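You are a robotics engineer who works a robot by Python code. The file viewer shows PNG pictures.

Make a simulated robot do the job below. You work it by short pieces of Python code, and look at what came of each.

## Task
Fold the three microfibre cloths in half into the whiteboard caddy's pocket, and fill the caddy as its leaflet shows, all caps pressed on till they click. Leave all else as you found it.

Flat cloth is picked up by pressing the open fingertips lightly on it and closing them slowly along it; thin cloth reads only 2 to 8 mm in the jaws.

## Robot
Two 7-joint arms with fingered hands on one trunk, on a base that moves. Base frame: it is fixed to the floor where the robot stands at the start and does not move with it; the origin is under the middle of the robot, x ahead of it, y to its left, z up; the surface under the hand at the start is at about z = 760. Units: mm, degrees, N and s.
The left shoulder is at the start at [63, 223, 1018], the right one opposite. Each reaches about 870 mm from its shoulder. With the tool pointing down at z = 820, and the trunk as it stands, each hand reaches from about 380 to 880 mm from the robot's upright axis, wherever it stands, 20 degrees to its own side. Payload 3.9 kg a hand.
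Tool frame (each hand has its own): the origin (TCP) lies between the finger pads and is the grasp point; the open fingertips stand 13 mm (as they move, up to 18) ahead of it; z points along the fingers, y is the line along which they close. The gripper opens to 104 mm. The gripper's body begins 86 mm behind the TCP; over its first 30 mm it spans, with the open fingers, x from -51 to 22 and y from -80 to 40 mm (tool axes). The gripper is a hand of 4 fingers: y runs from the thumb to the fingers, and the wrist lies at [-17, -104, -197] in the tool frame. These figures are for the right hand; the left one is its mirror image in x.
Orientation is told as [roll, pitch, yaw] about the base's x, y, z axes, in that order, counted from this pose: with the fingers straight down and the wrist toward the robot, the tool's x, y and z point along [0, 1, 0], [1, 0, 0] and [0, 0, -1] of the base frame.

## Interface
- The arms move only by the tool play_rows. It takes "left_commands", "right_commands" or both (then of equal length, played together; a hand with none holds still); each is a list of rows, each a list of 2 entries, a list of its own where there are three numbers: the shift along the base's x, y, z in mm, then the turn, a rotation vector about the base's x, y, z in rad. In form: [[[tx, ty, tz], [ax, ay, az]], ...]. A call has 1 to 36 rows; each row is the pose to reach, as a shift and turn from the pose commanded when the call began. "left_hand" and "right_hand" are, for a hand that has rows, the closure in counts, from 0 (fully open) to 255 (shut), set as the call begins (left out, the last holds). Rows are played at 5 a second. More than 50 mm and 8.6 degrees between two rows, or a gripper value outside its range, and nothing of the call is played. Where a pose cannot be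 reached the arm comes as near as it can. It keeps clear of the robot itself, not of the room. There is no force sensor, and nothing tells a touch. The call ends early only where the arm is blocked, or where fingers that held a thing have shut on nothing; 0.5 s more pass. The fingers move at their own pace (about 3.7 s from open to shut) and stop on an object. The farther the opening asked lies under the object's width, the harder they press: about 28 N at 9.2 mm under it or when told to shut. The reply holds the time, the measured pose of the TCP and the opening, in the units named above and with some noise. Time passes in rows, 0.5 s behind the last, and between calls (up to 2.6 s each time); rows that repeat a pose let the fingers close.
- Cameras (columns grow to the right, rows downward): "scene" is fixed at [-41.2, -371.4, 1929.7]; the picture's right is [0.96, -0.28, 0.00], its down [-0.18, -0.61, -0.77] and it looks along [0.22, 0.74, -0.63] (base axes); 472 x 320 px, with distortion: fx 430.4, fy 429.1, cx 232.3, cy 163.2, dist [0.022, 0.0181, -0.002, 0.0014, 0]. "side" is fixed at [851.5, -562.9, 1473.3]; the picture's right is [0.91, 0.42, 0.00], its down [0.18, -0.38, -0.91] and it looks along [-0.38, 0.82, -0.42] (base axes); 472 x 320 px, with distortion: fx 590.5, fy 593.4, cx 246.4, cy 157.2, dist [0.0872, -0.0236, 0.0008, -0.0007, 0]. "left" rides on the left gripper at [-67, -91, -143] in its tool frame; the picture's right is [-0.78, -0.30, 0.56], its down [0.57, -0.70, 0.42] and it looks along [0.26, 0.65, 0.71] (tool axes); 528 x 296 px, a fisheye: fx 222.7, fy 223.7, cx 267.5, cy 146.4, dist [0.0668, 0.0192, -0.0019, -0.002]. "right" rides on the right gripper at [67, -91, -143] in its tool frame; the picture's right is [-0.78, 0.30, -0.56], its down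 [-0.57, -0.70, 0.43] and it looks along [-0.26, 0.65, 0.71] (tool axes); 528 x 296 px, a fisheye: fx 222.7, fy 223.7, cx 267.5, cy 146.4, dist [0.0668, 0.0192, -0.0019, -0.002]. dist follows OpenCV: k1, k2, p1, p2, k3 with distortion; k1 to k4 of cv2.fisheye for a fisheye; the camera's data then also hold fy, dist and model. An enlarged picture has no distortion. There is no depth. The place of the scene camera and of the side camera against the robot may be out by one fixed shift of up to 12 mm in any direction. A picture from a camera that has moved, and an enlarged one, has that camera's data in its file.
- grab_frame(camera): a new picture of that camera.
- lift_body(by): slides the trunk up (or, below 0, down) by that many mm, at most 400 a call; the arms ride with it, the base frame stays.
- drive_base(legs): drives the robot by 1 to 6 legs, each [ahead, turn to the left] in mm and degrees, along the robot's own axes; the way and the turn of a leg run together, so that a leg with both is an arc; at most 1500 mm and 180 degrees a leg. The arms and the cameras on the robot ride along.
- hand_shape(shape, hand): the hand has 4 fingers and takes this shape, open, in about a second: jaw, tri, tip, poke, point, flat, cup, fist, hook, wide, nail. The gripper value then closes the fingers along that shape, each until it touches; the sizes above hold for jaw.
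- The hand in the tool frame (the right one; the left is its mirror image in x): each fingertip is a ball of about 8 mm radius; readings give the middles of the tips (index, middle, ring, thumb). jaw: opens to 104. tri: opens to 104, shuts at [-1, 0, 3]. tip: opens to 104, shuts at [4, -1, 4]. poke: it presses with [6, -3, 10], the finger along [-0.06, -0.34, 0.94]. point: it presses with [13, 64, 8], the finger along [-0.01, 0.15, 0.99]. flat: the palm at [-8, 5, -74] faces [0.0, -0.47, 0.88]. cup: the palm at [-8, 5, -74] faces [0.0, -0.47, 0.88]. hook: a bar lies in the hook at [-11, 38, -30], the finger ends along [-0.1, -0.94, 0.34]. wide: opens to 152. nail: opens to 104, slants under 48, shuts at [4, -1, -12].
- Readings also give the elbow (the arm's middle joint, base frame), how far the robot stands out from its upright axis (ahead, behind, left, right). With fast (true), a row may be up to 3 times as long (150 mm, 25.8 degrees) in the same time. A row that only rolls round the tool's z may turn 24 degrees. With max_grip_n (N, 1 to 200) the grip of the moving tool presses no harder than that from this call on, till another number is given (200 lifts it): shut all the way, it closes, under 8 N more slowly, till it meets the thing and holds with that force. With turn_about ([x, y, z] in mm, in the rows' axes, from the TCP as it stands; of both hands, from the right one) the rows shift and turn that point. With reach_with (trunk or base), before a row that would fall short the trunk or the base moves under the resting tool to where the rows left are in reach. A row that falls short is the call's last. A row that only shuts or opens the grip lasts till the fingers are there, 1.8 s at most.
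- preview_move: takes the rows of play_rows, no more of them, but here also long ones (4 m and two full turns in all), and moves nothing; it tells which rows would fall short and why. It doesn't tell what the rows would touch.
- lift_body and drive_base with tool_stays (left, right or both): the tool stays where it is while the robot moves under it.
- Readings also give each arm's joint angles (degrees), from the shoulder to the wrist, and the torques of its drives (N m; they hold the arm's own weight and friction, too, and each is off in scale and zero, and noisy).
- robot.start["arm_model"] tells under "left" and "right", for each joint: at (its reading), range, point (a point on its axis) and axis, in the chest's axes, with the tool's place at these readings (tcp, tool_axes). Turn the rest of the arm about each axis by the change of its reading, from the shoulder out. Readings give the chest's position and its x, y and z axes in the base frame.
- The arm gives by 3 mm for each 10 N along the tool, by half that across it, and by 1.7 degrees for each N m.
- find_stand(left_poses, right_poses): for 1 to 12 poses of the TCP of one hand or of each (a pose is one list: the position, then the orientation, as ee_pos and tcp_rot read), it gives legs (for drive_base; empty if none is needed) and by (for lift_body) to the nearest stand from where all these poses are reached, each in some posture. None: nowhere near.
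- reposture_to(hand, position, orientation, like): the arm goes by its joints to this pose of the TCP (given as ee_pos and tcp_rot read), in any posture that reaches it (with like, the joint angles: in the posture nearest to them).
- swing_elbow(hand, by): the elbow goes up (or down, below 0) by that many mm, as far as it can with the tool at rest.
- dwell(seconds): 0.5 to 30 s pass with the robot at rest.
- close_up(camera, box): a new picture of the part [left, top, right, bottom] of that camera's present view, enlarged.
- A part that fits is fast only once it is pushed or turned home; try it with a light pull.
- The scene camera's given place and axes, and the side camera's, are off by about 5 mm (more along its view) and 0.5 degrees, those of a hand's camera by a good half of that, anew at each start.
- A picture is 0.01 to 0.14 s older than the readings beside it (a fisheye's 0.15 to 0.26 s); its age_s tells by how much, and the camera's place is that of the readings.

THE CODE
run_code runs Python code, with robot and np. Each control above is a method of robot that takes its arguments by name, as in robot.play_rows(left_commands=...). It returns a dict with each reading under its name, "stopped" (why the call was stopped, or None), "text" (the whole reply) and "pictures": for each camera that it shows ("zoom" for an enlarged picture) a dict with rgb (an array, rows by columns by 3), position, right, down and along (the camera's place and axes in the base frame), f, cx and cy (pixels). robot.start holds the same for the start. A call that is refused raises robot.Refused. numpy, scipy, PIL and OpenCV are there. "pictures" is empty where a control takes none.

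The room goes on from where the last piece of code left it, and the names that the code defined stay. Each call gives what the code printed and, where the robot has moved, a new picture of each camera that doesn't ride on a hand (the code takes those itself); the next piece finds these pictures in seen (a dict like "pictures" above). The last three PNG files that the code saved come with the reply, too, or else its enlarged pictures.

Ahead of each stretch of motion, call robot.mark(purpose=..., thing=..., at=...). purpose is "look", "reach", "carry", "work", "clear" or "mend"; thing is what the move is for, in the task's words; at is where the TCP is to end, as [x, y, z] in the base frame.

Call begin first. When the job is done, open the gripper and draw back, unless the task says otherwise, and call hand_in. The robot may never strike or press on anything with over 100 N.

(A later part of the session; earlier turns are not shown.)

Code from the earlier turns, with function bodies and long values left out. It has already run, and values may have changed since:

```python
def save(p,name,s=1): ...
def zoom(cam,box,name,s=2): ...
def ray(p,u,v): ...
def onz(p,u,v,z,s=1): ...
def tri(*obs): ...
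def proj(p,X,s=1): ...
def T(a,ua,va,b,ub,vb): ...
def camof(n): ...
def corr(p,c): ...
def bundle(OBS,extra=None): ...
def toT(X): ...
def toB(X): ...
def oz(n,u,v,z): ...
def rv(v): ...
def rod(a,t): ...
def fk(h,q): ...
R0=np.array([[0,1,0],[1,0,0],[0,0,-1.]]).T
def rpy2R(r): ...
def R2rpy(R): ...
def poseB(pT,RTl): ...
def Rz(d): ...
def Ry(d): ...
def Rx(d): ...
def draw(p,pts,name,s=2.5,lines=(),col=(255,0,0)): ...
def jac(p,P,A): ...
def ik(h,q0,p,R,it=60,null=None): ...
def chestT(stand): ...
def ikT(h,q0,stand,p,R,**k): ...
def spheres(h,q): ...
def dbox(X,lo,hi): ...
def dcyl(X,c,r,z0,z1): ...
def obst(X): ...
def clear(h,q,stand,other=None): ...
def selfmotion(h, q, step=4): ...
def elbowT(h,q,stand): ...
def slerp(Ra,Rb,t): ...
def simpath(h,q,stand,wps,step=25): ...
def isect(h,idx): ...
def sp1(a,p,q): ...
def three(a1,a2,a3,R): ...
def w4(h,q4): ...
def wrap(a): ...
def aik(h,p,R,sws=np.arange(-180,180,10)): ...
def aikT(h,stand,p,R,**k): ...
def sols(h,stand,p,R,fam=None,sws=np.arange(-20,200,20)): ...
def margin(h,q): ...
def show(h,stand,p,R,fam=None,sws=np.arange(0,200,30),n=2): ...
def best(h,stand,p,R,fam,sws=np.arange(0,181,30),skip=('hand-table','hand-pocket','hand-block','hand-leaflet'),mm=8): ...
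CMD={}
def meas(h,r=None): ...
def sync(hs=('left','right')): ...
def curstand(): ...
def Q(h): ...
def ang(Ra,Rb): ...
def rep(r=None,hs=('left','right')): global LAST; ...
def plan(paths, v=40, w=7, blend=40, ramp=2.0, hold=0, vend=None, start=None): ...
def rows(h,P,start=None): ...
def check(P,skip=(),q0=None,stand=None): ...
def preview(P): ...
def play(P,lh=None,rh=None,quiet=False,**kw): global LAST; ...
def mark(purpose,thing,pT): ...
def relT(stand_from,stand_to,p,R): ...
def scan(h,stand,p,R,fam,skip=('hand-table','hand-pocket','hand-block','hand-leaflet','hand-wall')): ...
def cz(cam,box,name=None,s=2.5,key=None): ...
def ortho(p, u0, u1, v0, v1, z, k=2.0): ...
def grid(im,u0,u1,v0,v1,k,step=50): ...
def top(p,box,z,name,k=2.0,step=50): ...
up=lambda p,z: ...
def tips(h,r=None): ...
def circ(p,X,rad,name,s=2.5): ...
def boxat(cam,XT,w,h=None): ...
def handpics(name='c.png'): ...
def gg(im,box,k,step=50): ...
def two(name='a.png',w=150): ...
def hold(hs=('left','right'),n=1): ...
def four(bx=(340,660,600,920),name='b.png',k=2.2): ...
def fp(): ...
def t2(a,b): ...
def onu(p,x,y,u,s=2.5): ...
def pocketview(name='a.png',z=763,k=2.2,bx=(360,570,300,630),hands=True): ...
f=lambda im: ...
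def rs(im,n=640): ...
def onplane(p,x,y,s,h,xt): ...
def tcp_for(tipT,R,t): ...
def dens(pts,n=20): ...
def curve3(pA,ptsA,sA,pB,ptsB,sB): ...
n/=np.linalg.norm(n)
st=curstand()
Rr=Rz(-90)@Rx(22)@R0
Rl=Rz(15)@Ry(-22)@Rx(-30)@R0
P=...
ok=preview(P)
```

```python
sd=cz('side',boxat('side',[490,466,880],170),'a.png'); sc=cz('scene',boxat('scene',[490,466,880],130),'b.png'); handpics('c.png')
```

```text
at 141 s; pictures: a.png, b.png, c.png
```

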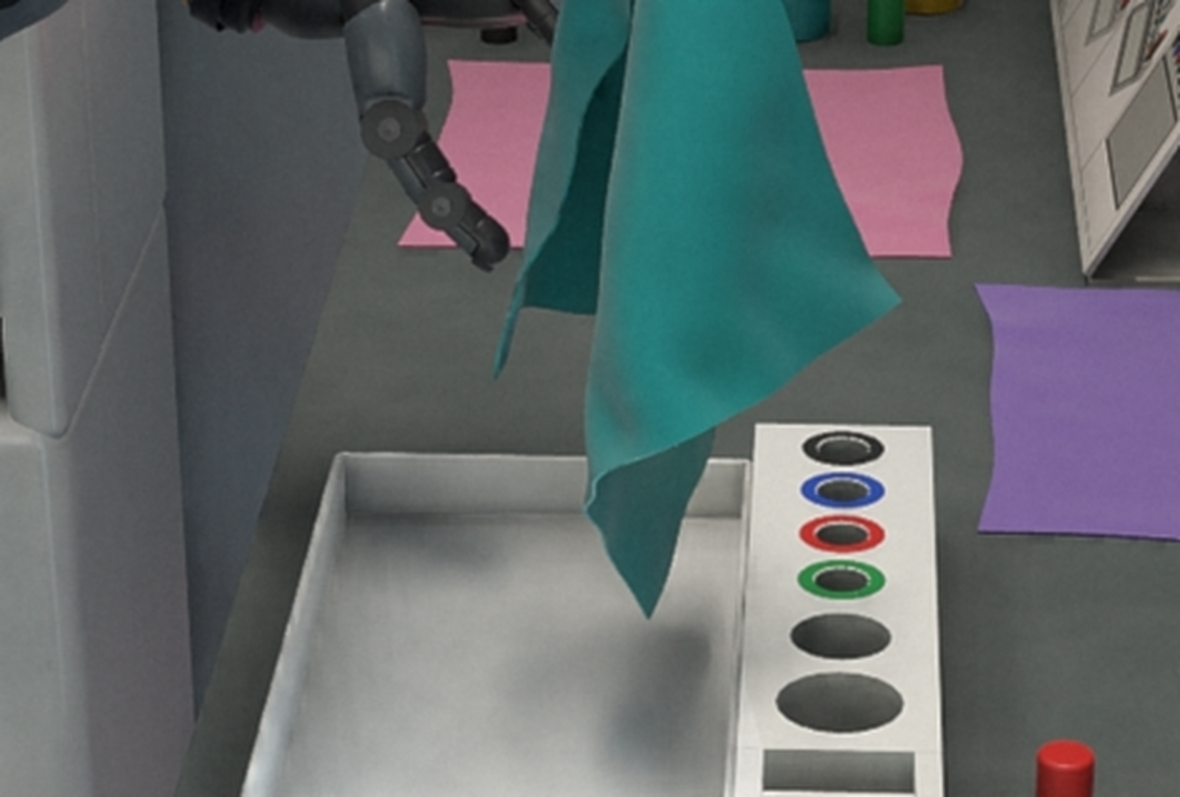

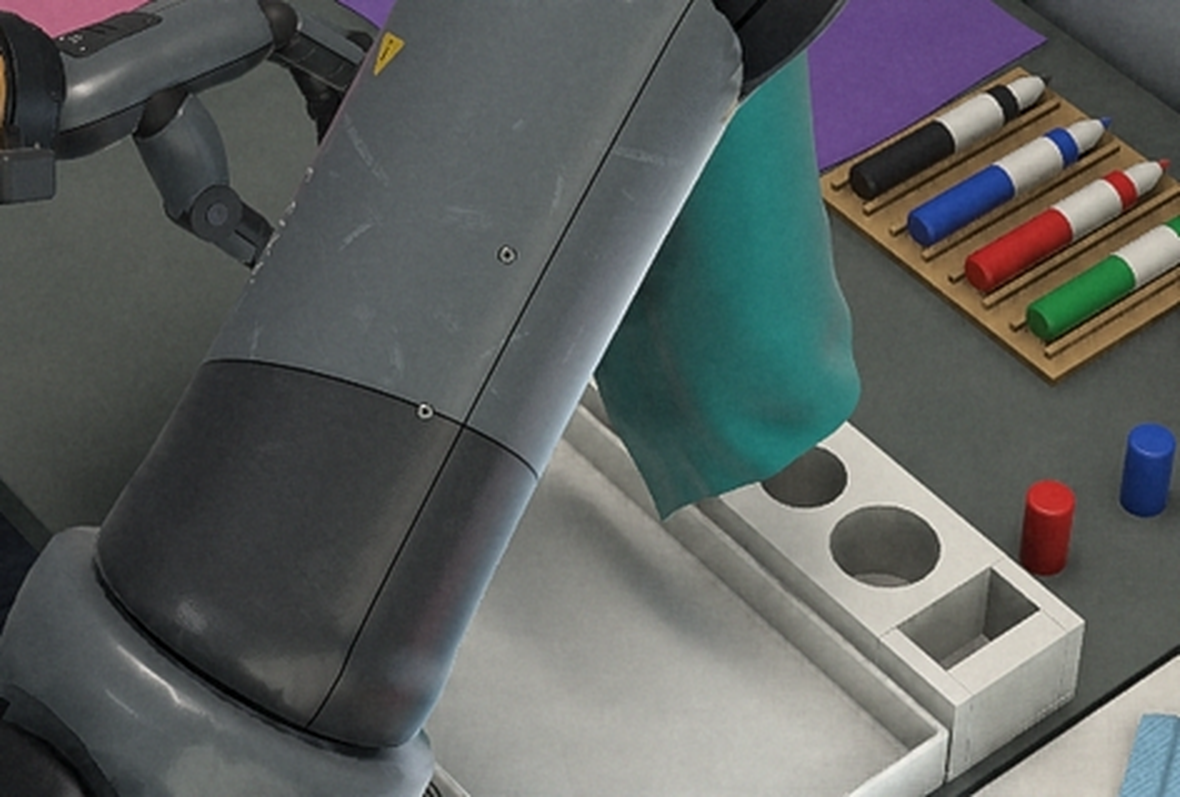

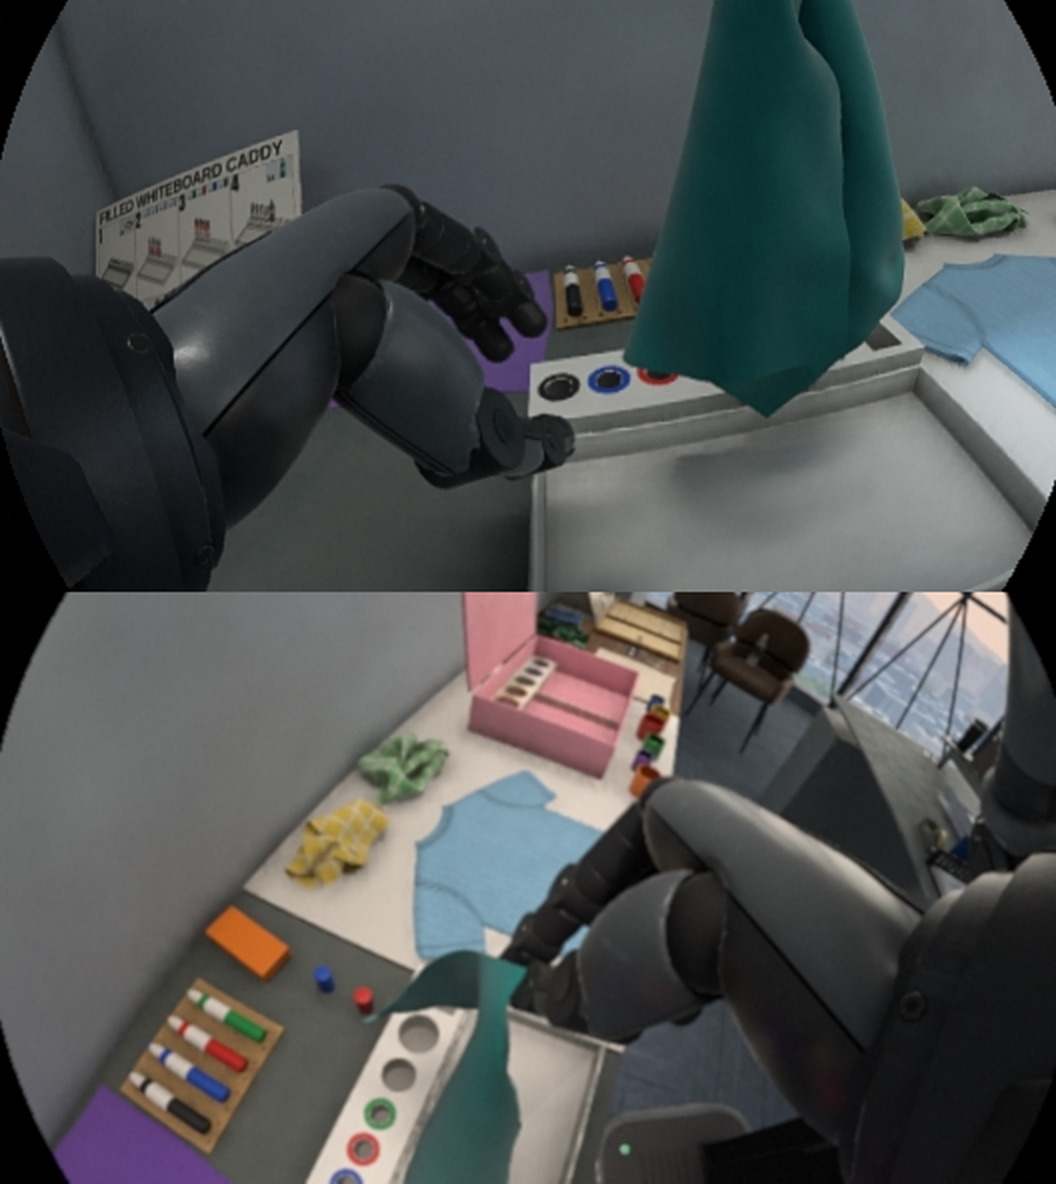

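```python
Rr=Rz(-18)@Ry(-3)@Rx(5)@R0
P=plan({'right':[([470,410,1106],Rr)]},v=25,w=5.5)
q=check(P); ok=preview(P)
if ok: play(P)
```

```text
sim right rows 15 err 0.0 margin 10 q [ 140.   71. -115.  112.  -89.   81.  -80.] el [ 283.   84. 1362.] [(174, 'elbow-chest', 0), (193, 'hand-ocam', 0), (224, 'fore-chest', 14), (226, 'cam-ocam', 14)]
  preview: every row is in reach
t 146.9 stopped: None stand [ -56.6  361.1   21.1 1131.7]
  NOTE ["right joints allow a turn about the tool's z of: [280.0, -70.0]"]
  right [ 470.5  408.6 1105.7] rpy [  4.9  -3.  -17.9] err [ 0.5 -1.4 -0.3] 0.1 w 0.0 q [ 140.   71. -115.  112.  -89.   81.  -80.] el [ 282.   83. 1363.] [(223, 'wrist-chest'), (225, 'cam-ocam')]
at 147 s; pictures: scene, side
```

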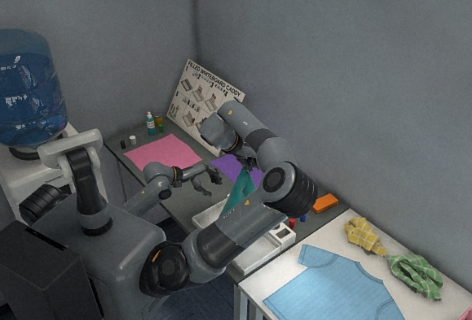

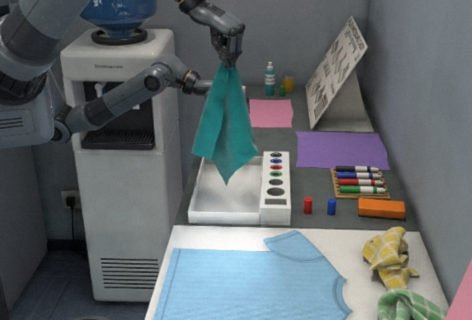

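```python
sd=cz('side',boxat('side',[480,466,890],170),'a.png'); sc=cz('scene',boxat('scene',[490,466,890],130),'b.png'); handpics('c.png')
```

```text
at 149 s; pictures: a.png, b.png, c.png
```

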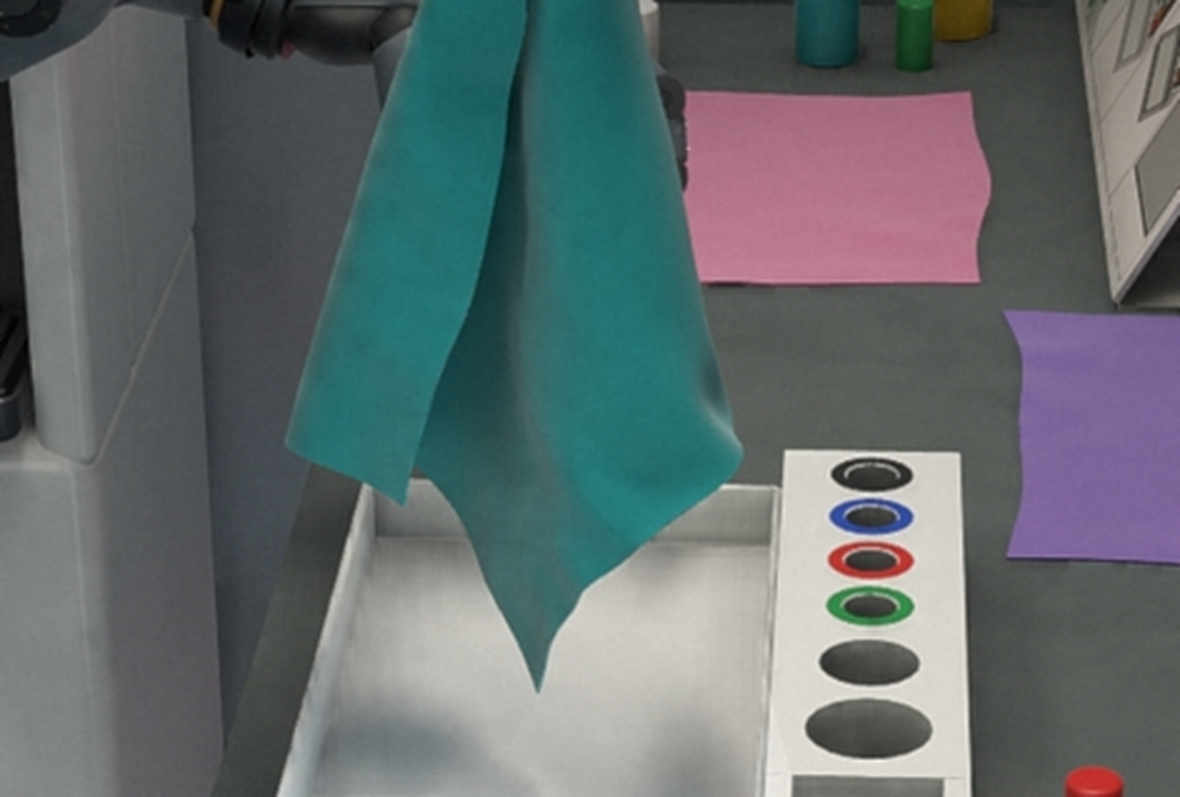

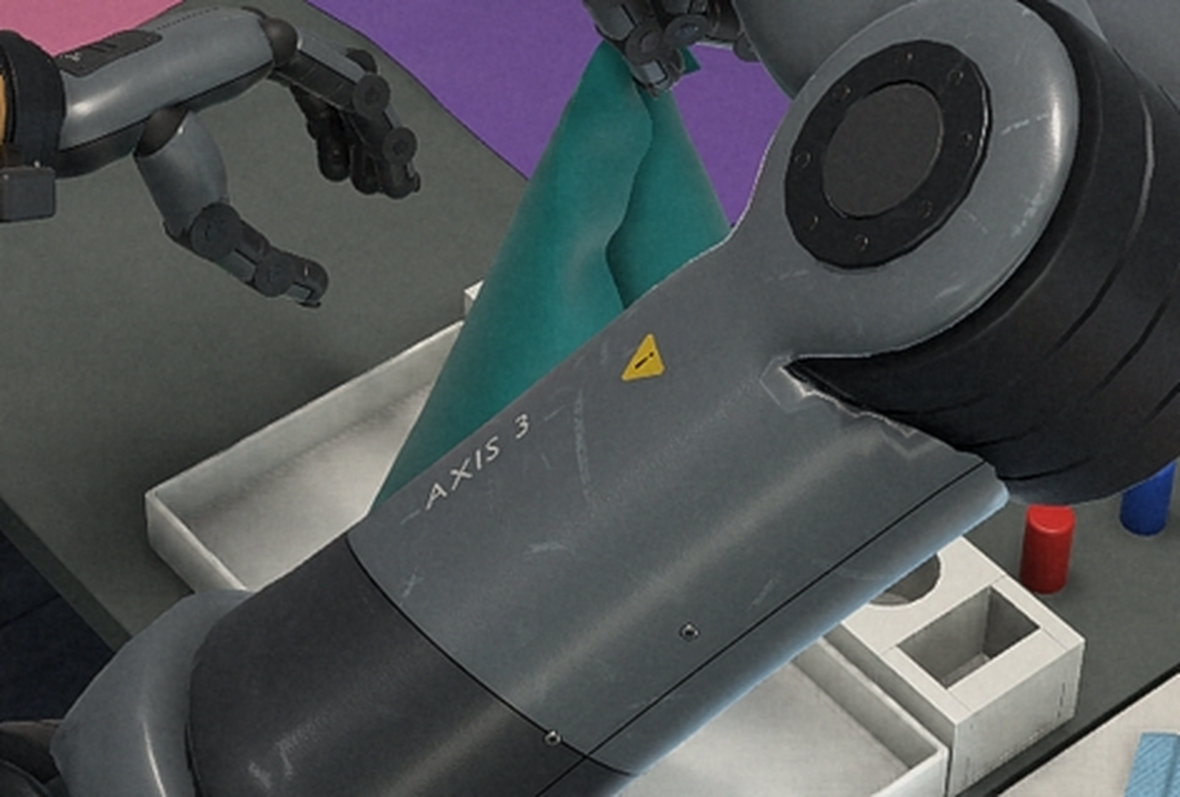

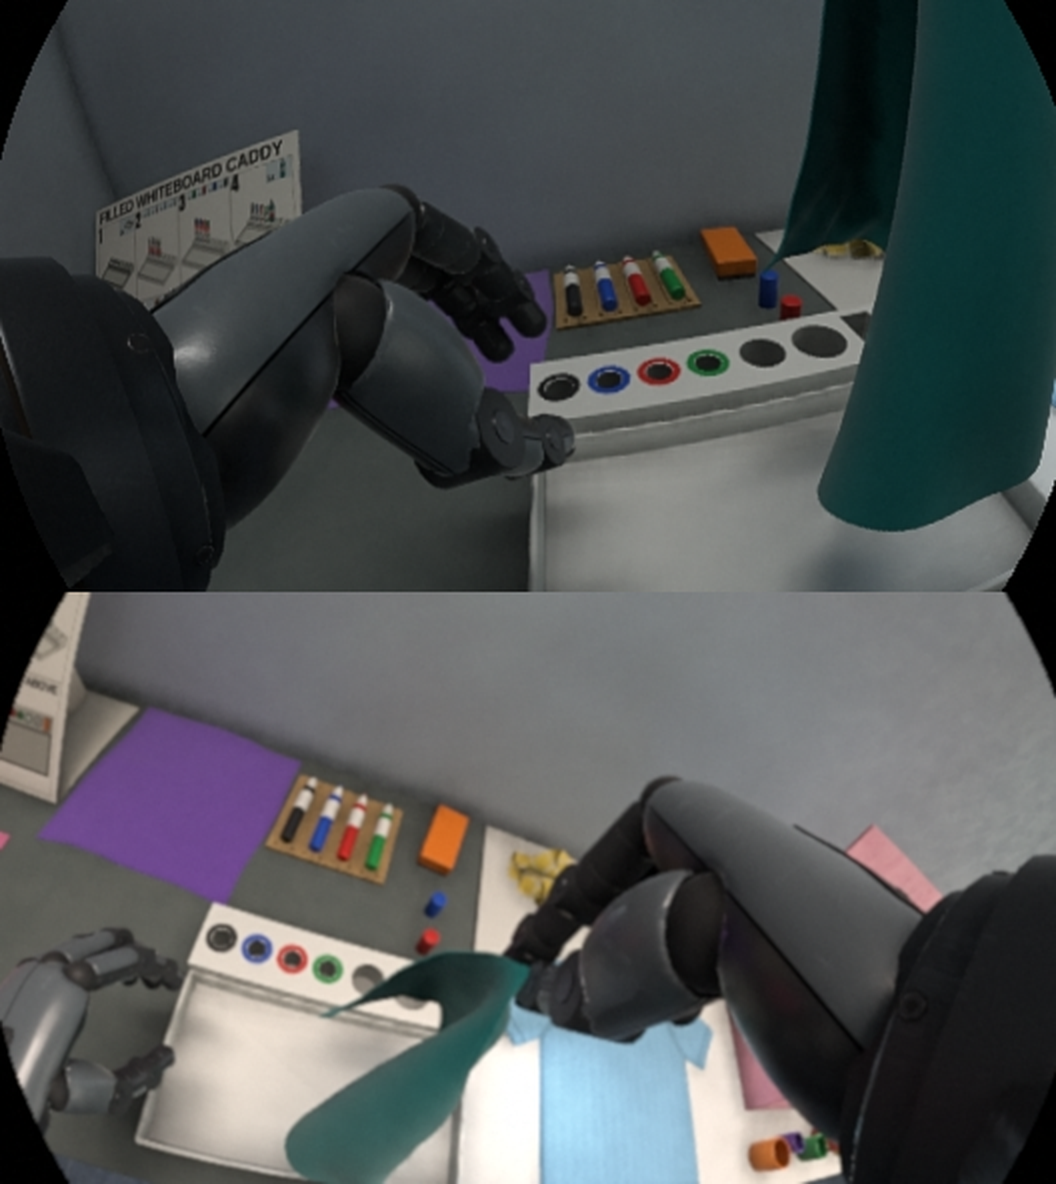

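```python
lc=cz('left',[350,60,470,180],'a.png',s=2); rc=cz('right',[130,160,270,296],'b.png',s=2)
sd=cz('side',boxat('side',[480,466,890],170))
print(toT(lc['position']),toT(rc['position']))
```

```text
[ 323.1  565.6 1012. ] [ 393.7  490.8 1248.3]
at 150 s; pictures: a.png, b.png
```

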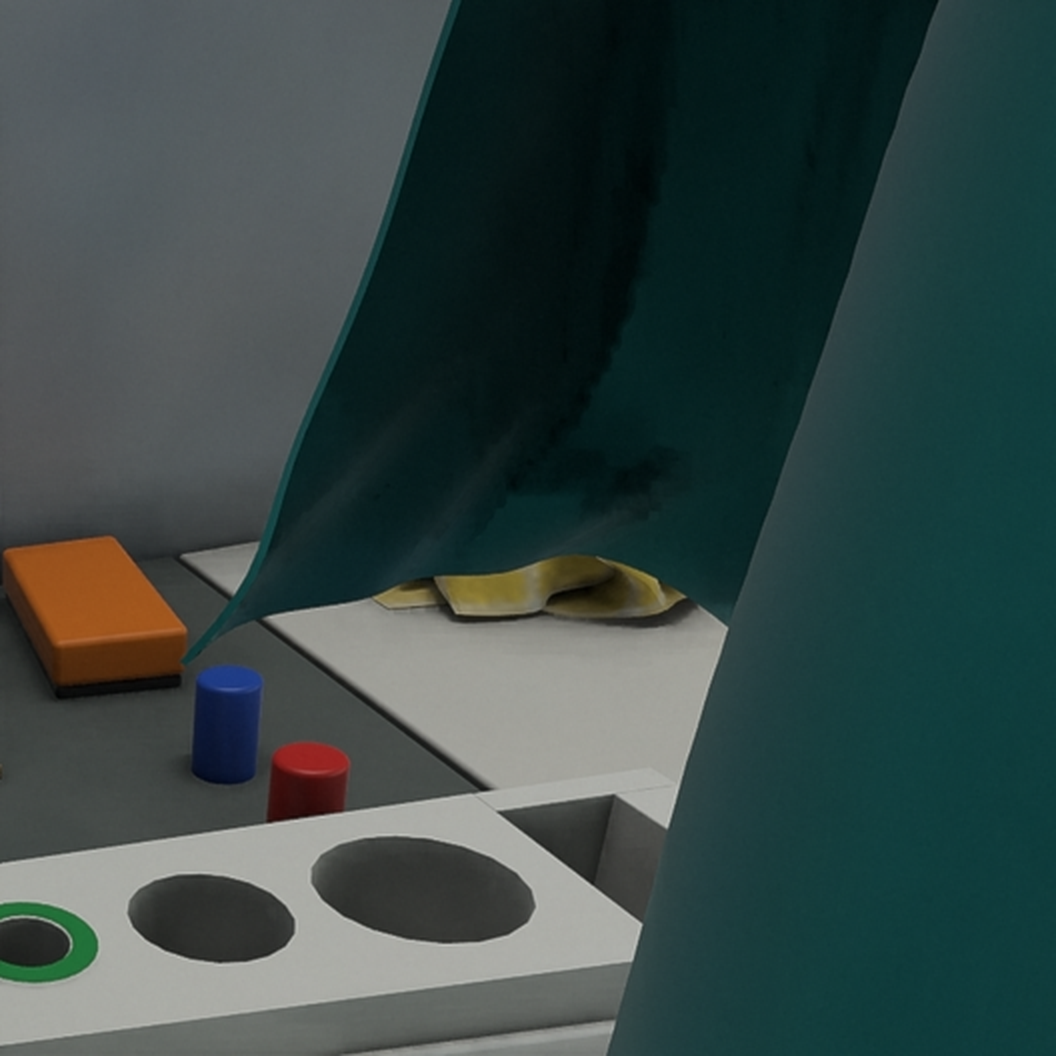

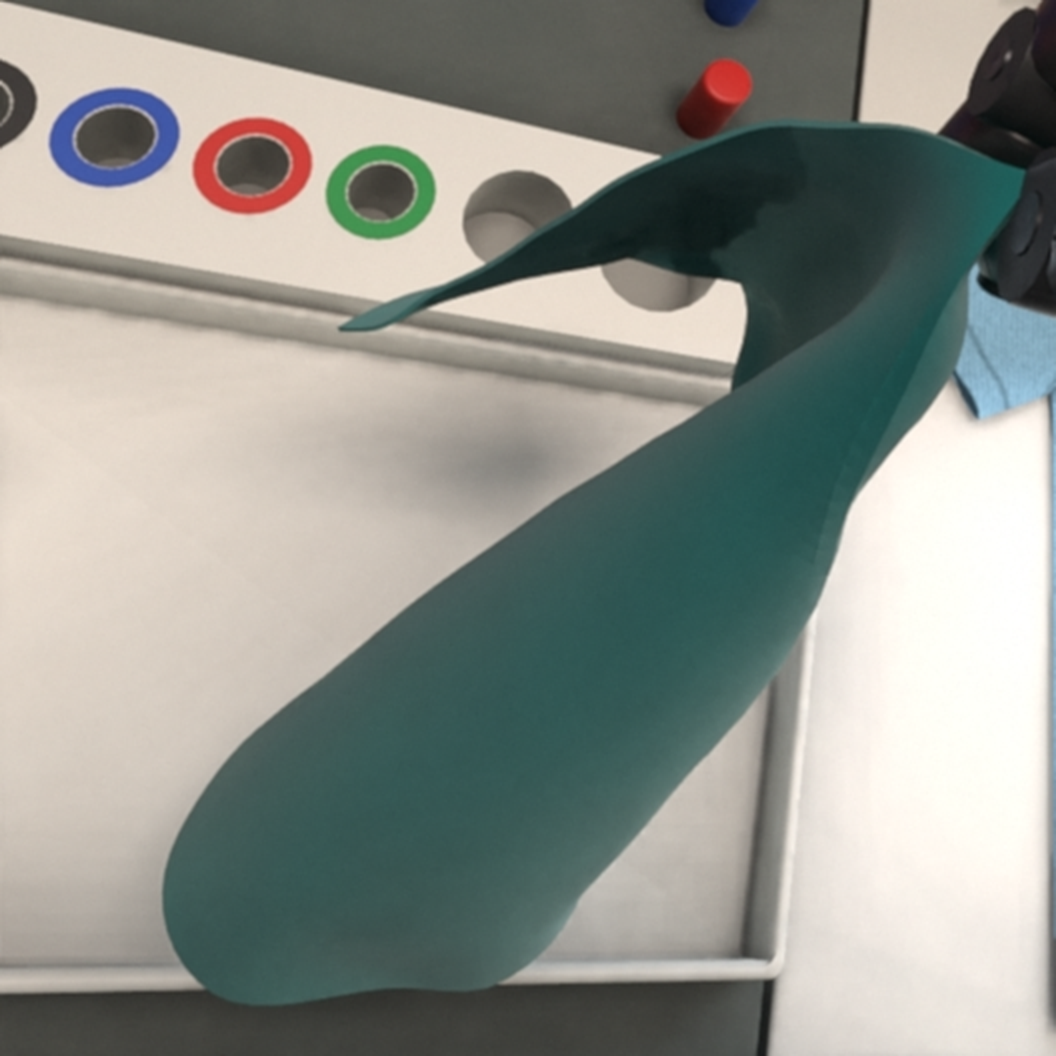

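```python
X,e=tri((lc,22,942,2),(rc,381,191,2)); print('green',toT(X),e, toT(onz(lc,22,942,802.3,2)).round(1),toT(onz(rc,381,191,802.3,2)).round(1))
X,e=tri((lc,423,889,2),(rc,657,262,2)); print('jar',toT(X),e, toT(onz(lc,423,889,802.3,2)).round(1))
X,e=tri((lc,183,663,2),(rc,339,329,2)); print('TL',toT(X),e)
print('E1',curve3(lc,[(235,600),(265,540),(300,430),(360,290),(420,90)],2,rc,[(339,329),(400,300),(480,268),(560,215),(620,178),(690,145),(780,122),(880,125)],2))
print('E3',curve3(lc,[(240,622),(300,608),(400,585),(500,572),(580,555)],2,rc,[(339,329),(380,328),(440,300),(520,278),(630,257),(690,275),(742,282)],2))
```

```text
green [577.4 479.8 799.6] [4.0, 4.0] [576.3 484.2 802.3] [574.4 476.2 802.3]
jar [572.7 388.  800.9] [4.4, 4.4] [573.8 392.5 802.3]
TL [497.  482.  914.6] [3.1, 3.1]
E1 [[491.9 480.3 926.9   0.6]
 [490.4 478.2 936.1   0. ]
 [488.  476.1 951.8   0. ]
 [487.7 470.5 968.3   0. ]
 [482.4 469.2 990.5   0. ]]
E3 [[492.8 479.6 923.1   0. ]
 [497.1 469.  921.4   0. ]
 [514.4 444.5 913.5   0.1]
 [526.5 420.8 906.4   0.2]
 [527.3 407.8 906.6   0.2]]
at 150 s; pictures: none, as the robot has not moved
```

```python
def shifted(p,dT):
    q=dict(p); q['position']=np.array(p['position'])+toB(np.array(dT,float)); return q
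lc2=shifted(lc,[3,-1,0]); rc2=shifted(rc,[4,6,0])
X,e=tri((lc2,183,663,2),(rc2,339,329,2)); TL=toT(X); print('TL',TL,e)
Rl=Rz(15)@Ry(-18)@Rx(-65)@R0; print(Rl.T.round(2))
pin=TL+np.array([-2.5,-18.5,15]); pG=pin-Rl@np.array([0,0,3.5])-np.array([3,2,0])
P=plan({'left':[(pG-Rl[:,2]*55,slerp(CMD['left'][1],Rl,0.85)),(pG,Rl,14)]},v=25,w=6); q=check(P); ok=preview(P)
if ok:
    play(P)
    lc=cz('left',boxat('left',pG,120,120),'a.png',s=1.6); rc=cz('right',boxat('right',pG,80,80),'b.png',s=1.6)
```

```text
TL [498.7 485.2 916.5] [0.2, 0.2]
[[ 0.2  0.5 -0.9]
 [ 0.9  0.2  0.3]
 [ 0.4 -0.8 -0.4]]
  sim left rows 11 err 0.1 margin 22 q [  9.   4. -26. 114.  40. -42.  33.] el [ -4. 623. 850.] [(36, 'elbow-chest', 10), (131, 'hand-pocket', 10), (143, 'hand-block', 10), (160, 'hand-table', 10)]
  preview: every row is in reach
t 152.6 stopped: None stand [ -56.7  360.6   21.1 1131.1]
  NOTE ["left joints allow a turn about the tool's z of: [20.0, -40.0]"]
  left [492.  466.  933.8] rpy [-64.8 -18.1  14.7] err [ 0.1 -1.6  0.9] 0.3 w 36.7 q [ 13.  13. -32. 114.  38. -35.  44.] el [ -0. 671. 859.] [(76, 'elbow-chest'), (133, 'hand-pocket')]
at 153 s; pictures: scene, side, a.png, b.png
```

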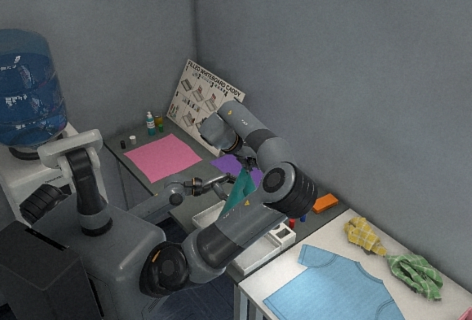

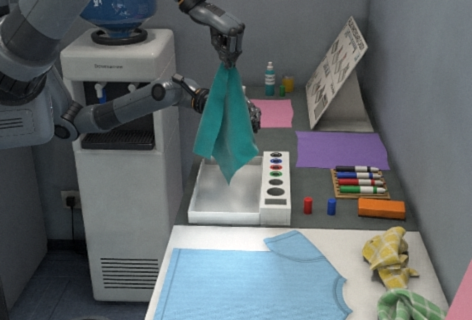

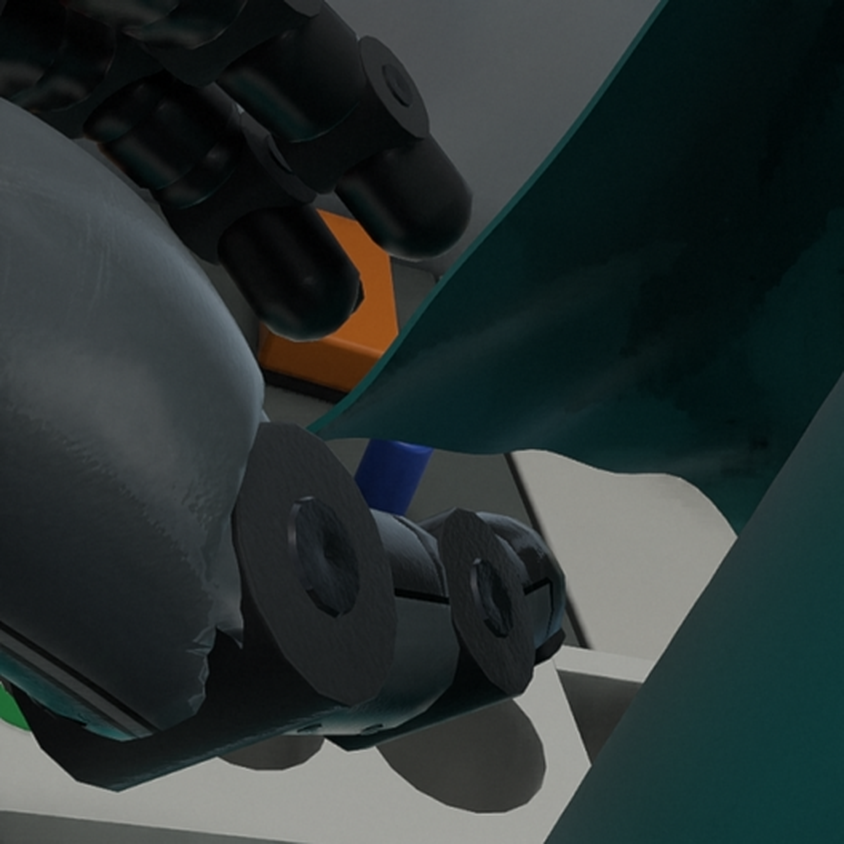

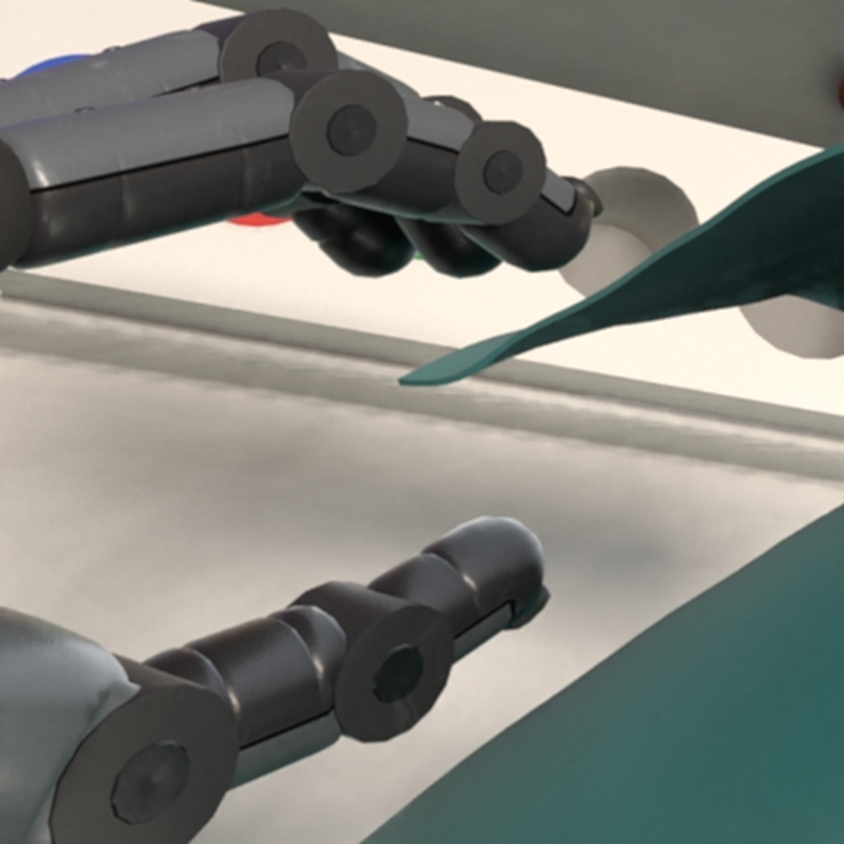

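```python
Pm,Rm=meas('left'); tl=lambda X:(Rm.T@(toT(X)-Pm)).round(1)
T=tips('left')
def resid(p,x,y,s,X):
    o,d=ray(p,(x+.5)/s-.5,(y+.5)/s-.5); v=X-o; return v-d*(d@v)
dr=(resid(rc,545,225,1.6,T[0])+resid(rc,493,568,1.6,T[3]))/2; dl=(resid(lc,417,204,1.6,T[0])+resid(lc,305,285,1.6,T[1]))/2; print(dr,dl)
lc2=shifted(lc,toT(dl)); rc2=shifted(rc,toT(dr))
X,e=tri((lc2,311,430,1.6),(rc2,399,381,1.6)); print('corner tool',tl(X),e)
for row in curve3(lc2,[(380,365),(440,285),(520,195)],1.6,rc2,[(399,381),(470,345),(540,322),(620,280),(700,225),(780,175),(844,145)],1.6): print('E1',tl(toB(row[:3])),row[3])
for row in curve3(lc2,[(370,438),(440,450),(520,450)],1.6,rc2,[(399,381),(450,385),(500,360),(580,335),(680,312),(790,295)],1.6): print('E3',tl(toB(row[:3])),row[3])
```

```text
[1.3 1.4 0.5] [ 0.7 -4.6  0.9]
corner tool [13.   1.5 -4.4] [2.0, 2.0]
E1 [5.  9.2 6.6] 0.0
E1 [-9.4 10.4  1.1] 0.1
E1 [-24.3  14.4   0.7] 0.0
E3 [13.3  4.9 13.2] 0.0
E3 [13.   8.5 31.9] 0.0
E3 [ 8.5 11.1 49.5] 0.0
at 153 s; pictures: none, as the robot has not moved
```

```python
p0=CMD['left'][0].copy(); d=Rl@np.array([-3,7,13.5])
P={'left':[(p0+d*f_,Rl) for f_ in (0.5,0.9,1,1,1)]}
play(P,lh=255,max_grip_n=14); fp()
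lc=cz('left',boxat('left',CMD['left'][0],120,120),'a.png',s=1.6); rc=cz('right',boxat('right',CMD['left'][0],80,80),'b.png',s=1.6)
```

```text
t 154.2 stopped: None stand [ -56.7  361.    21.1 1130.7]
  NOTE ["left joints allow a turn about the tool's z of: [20.0, -40.0]"]
  left [502.7 455.4 932. ] rpy [-64.7 -18.1  14.7] err [-0.  -1.1 -0.2] 0.4 w 2.4 q [ 16.  13. -34. 111.  36. -33.  47.] el [ 12. 675. 863.] [(76, 'elbow-chest'), (131, 'hand-pocket')]
left [[-7.2, 8.6, 4.4], [11.3, 5.6, 4.4], [29.9, 4.4, 1.1], [-0.3, -12.1, 2.6]]
right [[6.9, 1.9, 4.2], [-11.6, -1.8, -57.2], [-30.1, -4.3, -65.2], [-3.8, -2.9, 2.4]]
at 154 s; pictures: scene, side, a.png, b.png
```

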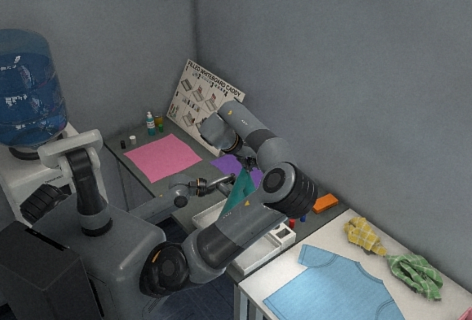

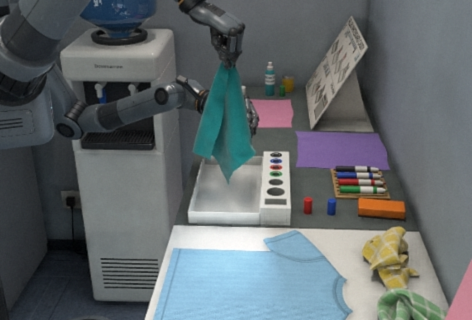

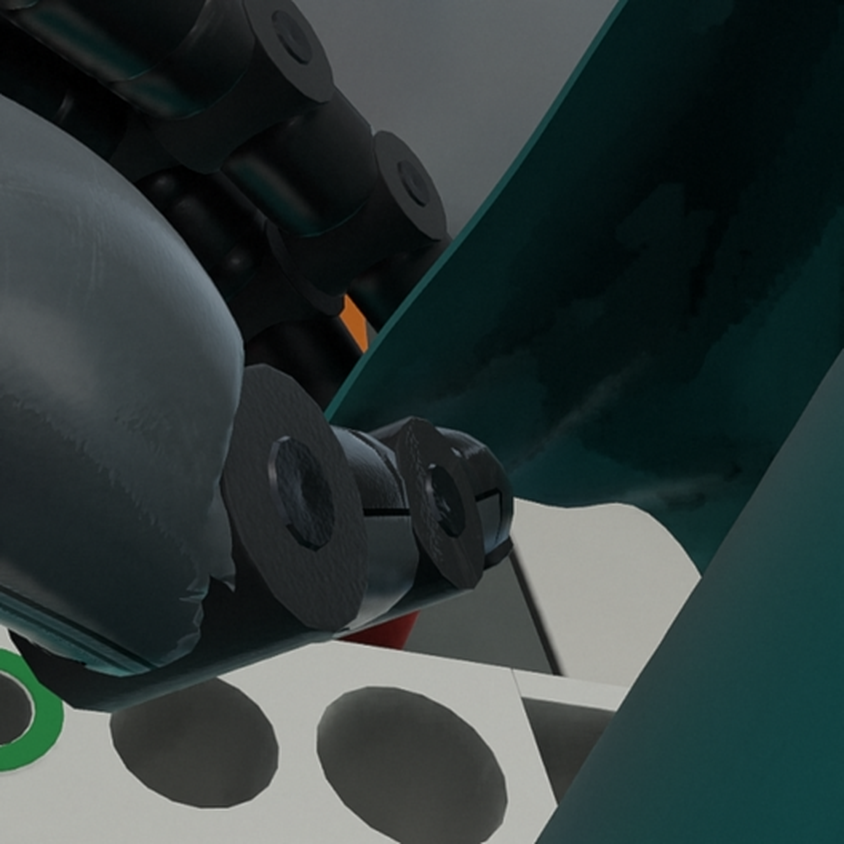

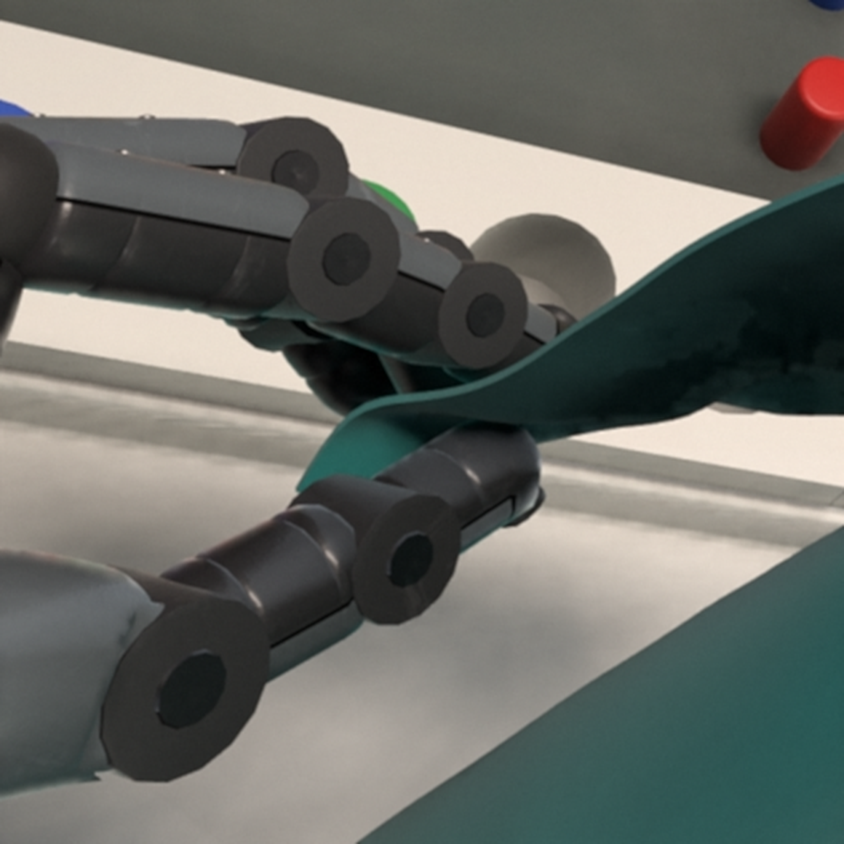

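```python
Rr=Rz(-35)@Ry(-12)@Rx(-5)@R0; RlF=Rz(-15)@Ry(-18)@Rx(-10)@R0
pl0,Rl0=CMD['left']; pr0,Rr0=CMD['right']
pr1=np.array([430,362,1020.]); d0=pl0-pr0; L0=np.linalg.norm(d0); d0/=L0; d1=np.array([0,1,0.025]); d1/=np.linalg.norm(d1)
om=np.arccos(d0@d1); N=15; PL=[];PR=[]
for i in range(1,N+1):
    t=i/N; s=t*t*(3-2*t)
    d=(np.sin((1-s)*om)*d0+np.sin(s*om)*d1)/np.sin(om); Ld=L0+(210-L0)*s
    pr=pr0+(pr1-pr0)*s**1.5
    PR.append((pr,slerp(Rr0,Rr,s))); PL.append((pr+d*Ld,slerp(Rl0,RlF,s)))
P={'left':PL,'right':PR}
q=check(P); ok=preview(P)
way=[(430,1000),(520,890),(490,880),(440,850),(412,797)]
P2=plan({'left':[([u,572,z],RlF) for u,z in way],'right':[([u,362,z-5],Rr) for u,z in way]},v=20,start={'left':PL[-1],'right':PR[-1]})
check(P2,q0=q)
```

```text
sim left rows 15 err 0.0 margin 12 q [ 38.  47. -29. 132.  51. -68.  36.] el [ 40. 832. 995.] [(55, 'elbow-disp', 14), (63, 'hand-ocam', 14), (68, 'elbow-jug', 14), (79, 'elbow-chest', 0)]
  sim right rows 15 err 0.1 margin 22 q [ 137.   57. -121.  118.  -89.   93.  -54.] el [ 301.  152. 1369.] [(63, 'cam-ohand', 14), (82, 'cam-ocam', 11), (189, 'hand-ocam', 2), (190, 'wrist-chest', 13)]
  preview: every row is in reach
  sim left rows 18 err 0.0 margin 12 q [ 14.  43. -44. 121.  27. -42.  27.] el [-51. 792. 918.] [(56, 'elbow-disp', 0), (62, 'hand-pocket', 17), (63, 'hand-ocam', 0), (69, 'elbow-jug', 0)]
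  sim right rows 18 err 0.0 margin 20 q [ 109.   33. -127.  110. -105.   83.  -27.] el [ 372.  265. 1245.] [(63, 'cam-ohand', 0), (64, 'hand-pocket', 17), (93, 'hand-table', 17), (138, 'hand-block', 16)]
at 157 s; pictures: scene, side
```

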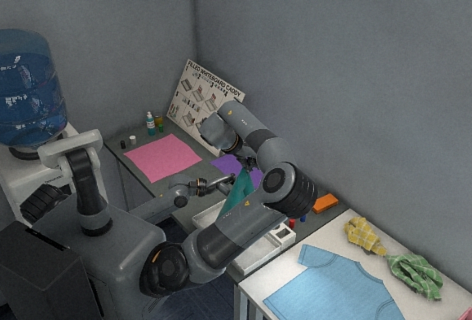

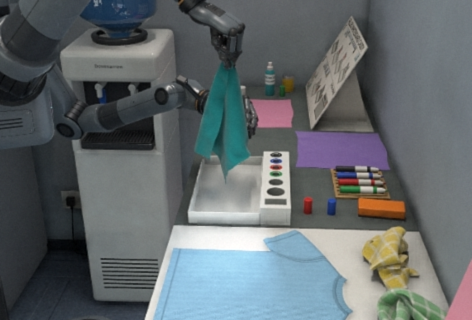

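```python
mark('mend','teal cloth: spread it between both hands',PL[-1][0])
play(P); fp()
```

```text
t 160.3 stopped: None stand [ -56.6  361.2   21.1 1130.8]
  NOTE ["left joints allow a turn about the tool's z of: [200.0, -40.0]", "right joints allow a turn about the tool's z of: [250.0, -90.0]"]
  left [ 430.6  571.  1024.9] rpy [ -9.8 -18.1 -15.2] err [ 0.6 -1.  -0.3] 0.3 w 0.0 q [ 38.  47. -29. 132.  50. -68.  36.] el [ 41. 830. 993.] [(57, 'elbow-disp'), (63, 'hand-ocam')]
  right [ 430.2  360.7 1020. ] rpy [ -5.2 -12.  -34.9] err [ 0.2 -1.3  0. ] 0.2 w 0.0 q [ 137.   58. -121.  118.  -90.   94.  -54.] el [ 302.  151. 1369.] [(63, 'cam-ohand'), (190, 'wrist-chest')]
left [[-7.7, 4.5, 4.9], [11.8, 0.6, 3.2], [29.0, 0.2, -0.2], [0.4, -8.1, 3.1]]
right [[6.9, 1.9, 4.2], [-11.6, -1.8, -57.2], [-30.1, -4.3, -65.2], [-4.6, -3.8, 1.5]]
at 160 s; pictures: scene, side
```

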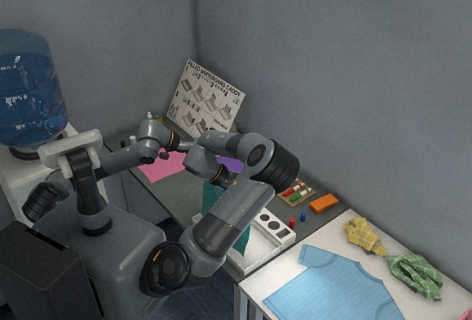

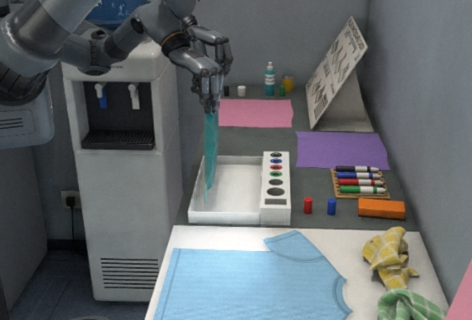

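```python
sd=cz('side',boxat('side',[440,466,900],220),'a.png'); sc=cz('scene',boxat('scene',[440,466,880],150),'b.png'); handpics('c.png')
```

```text
at 162 s; pictures: a.png, b.png, c.png
```

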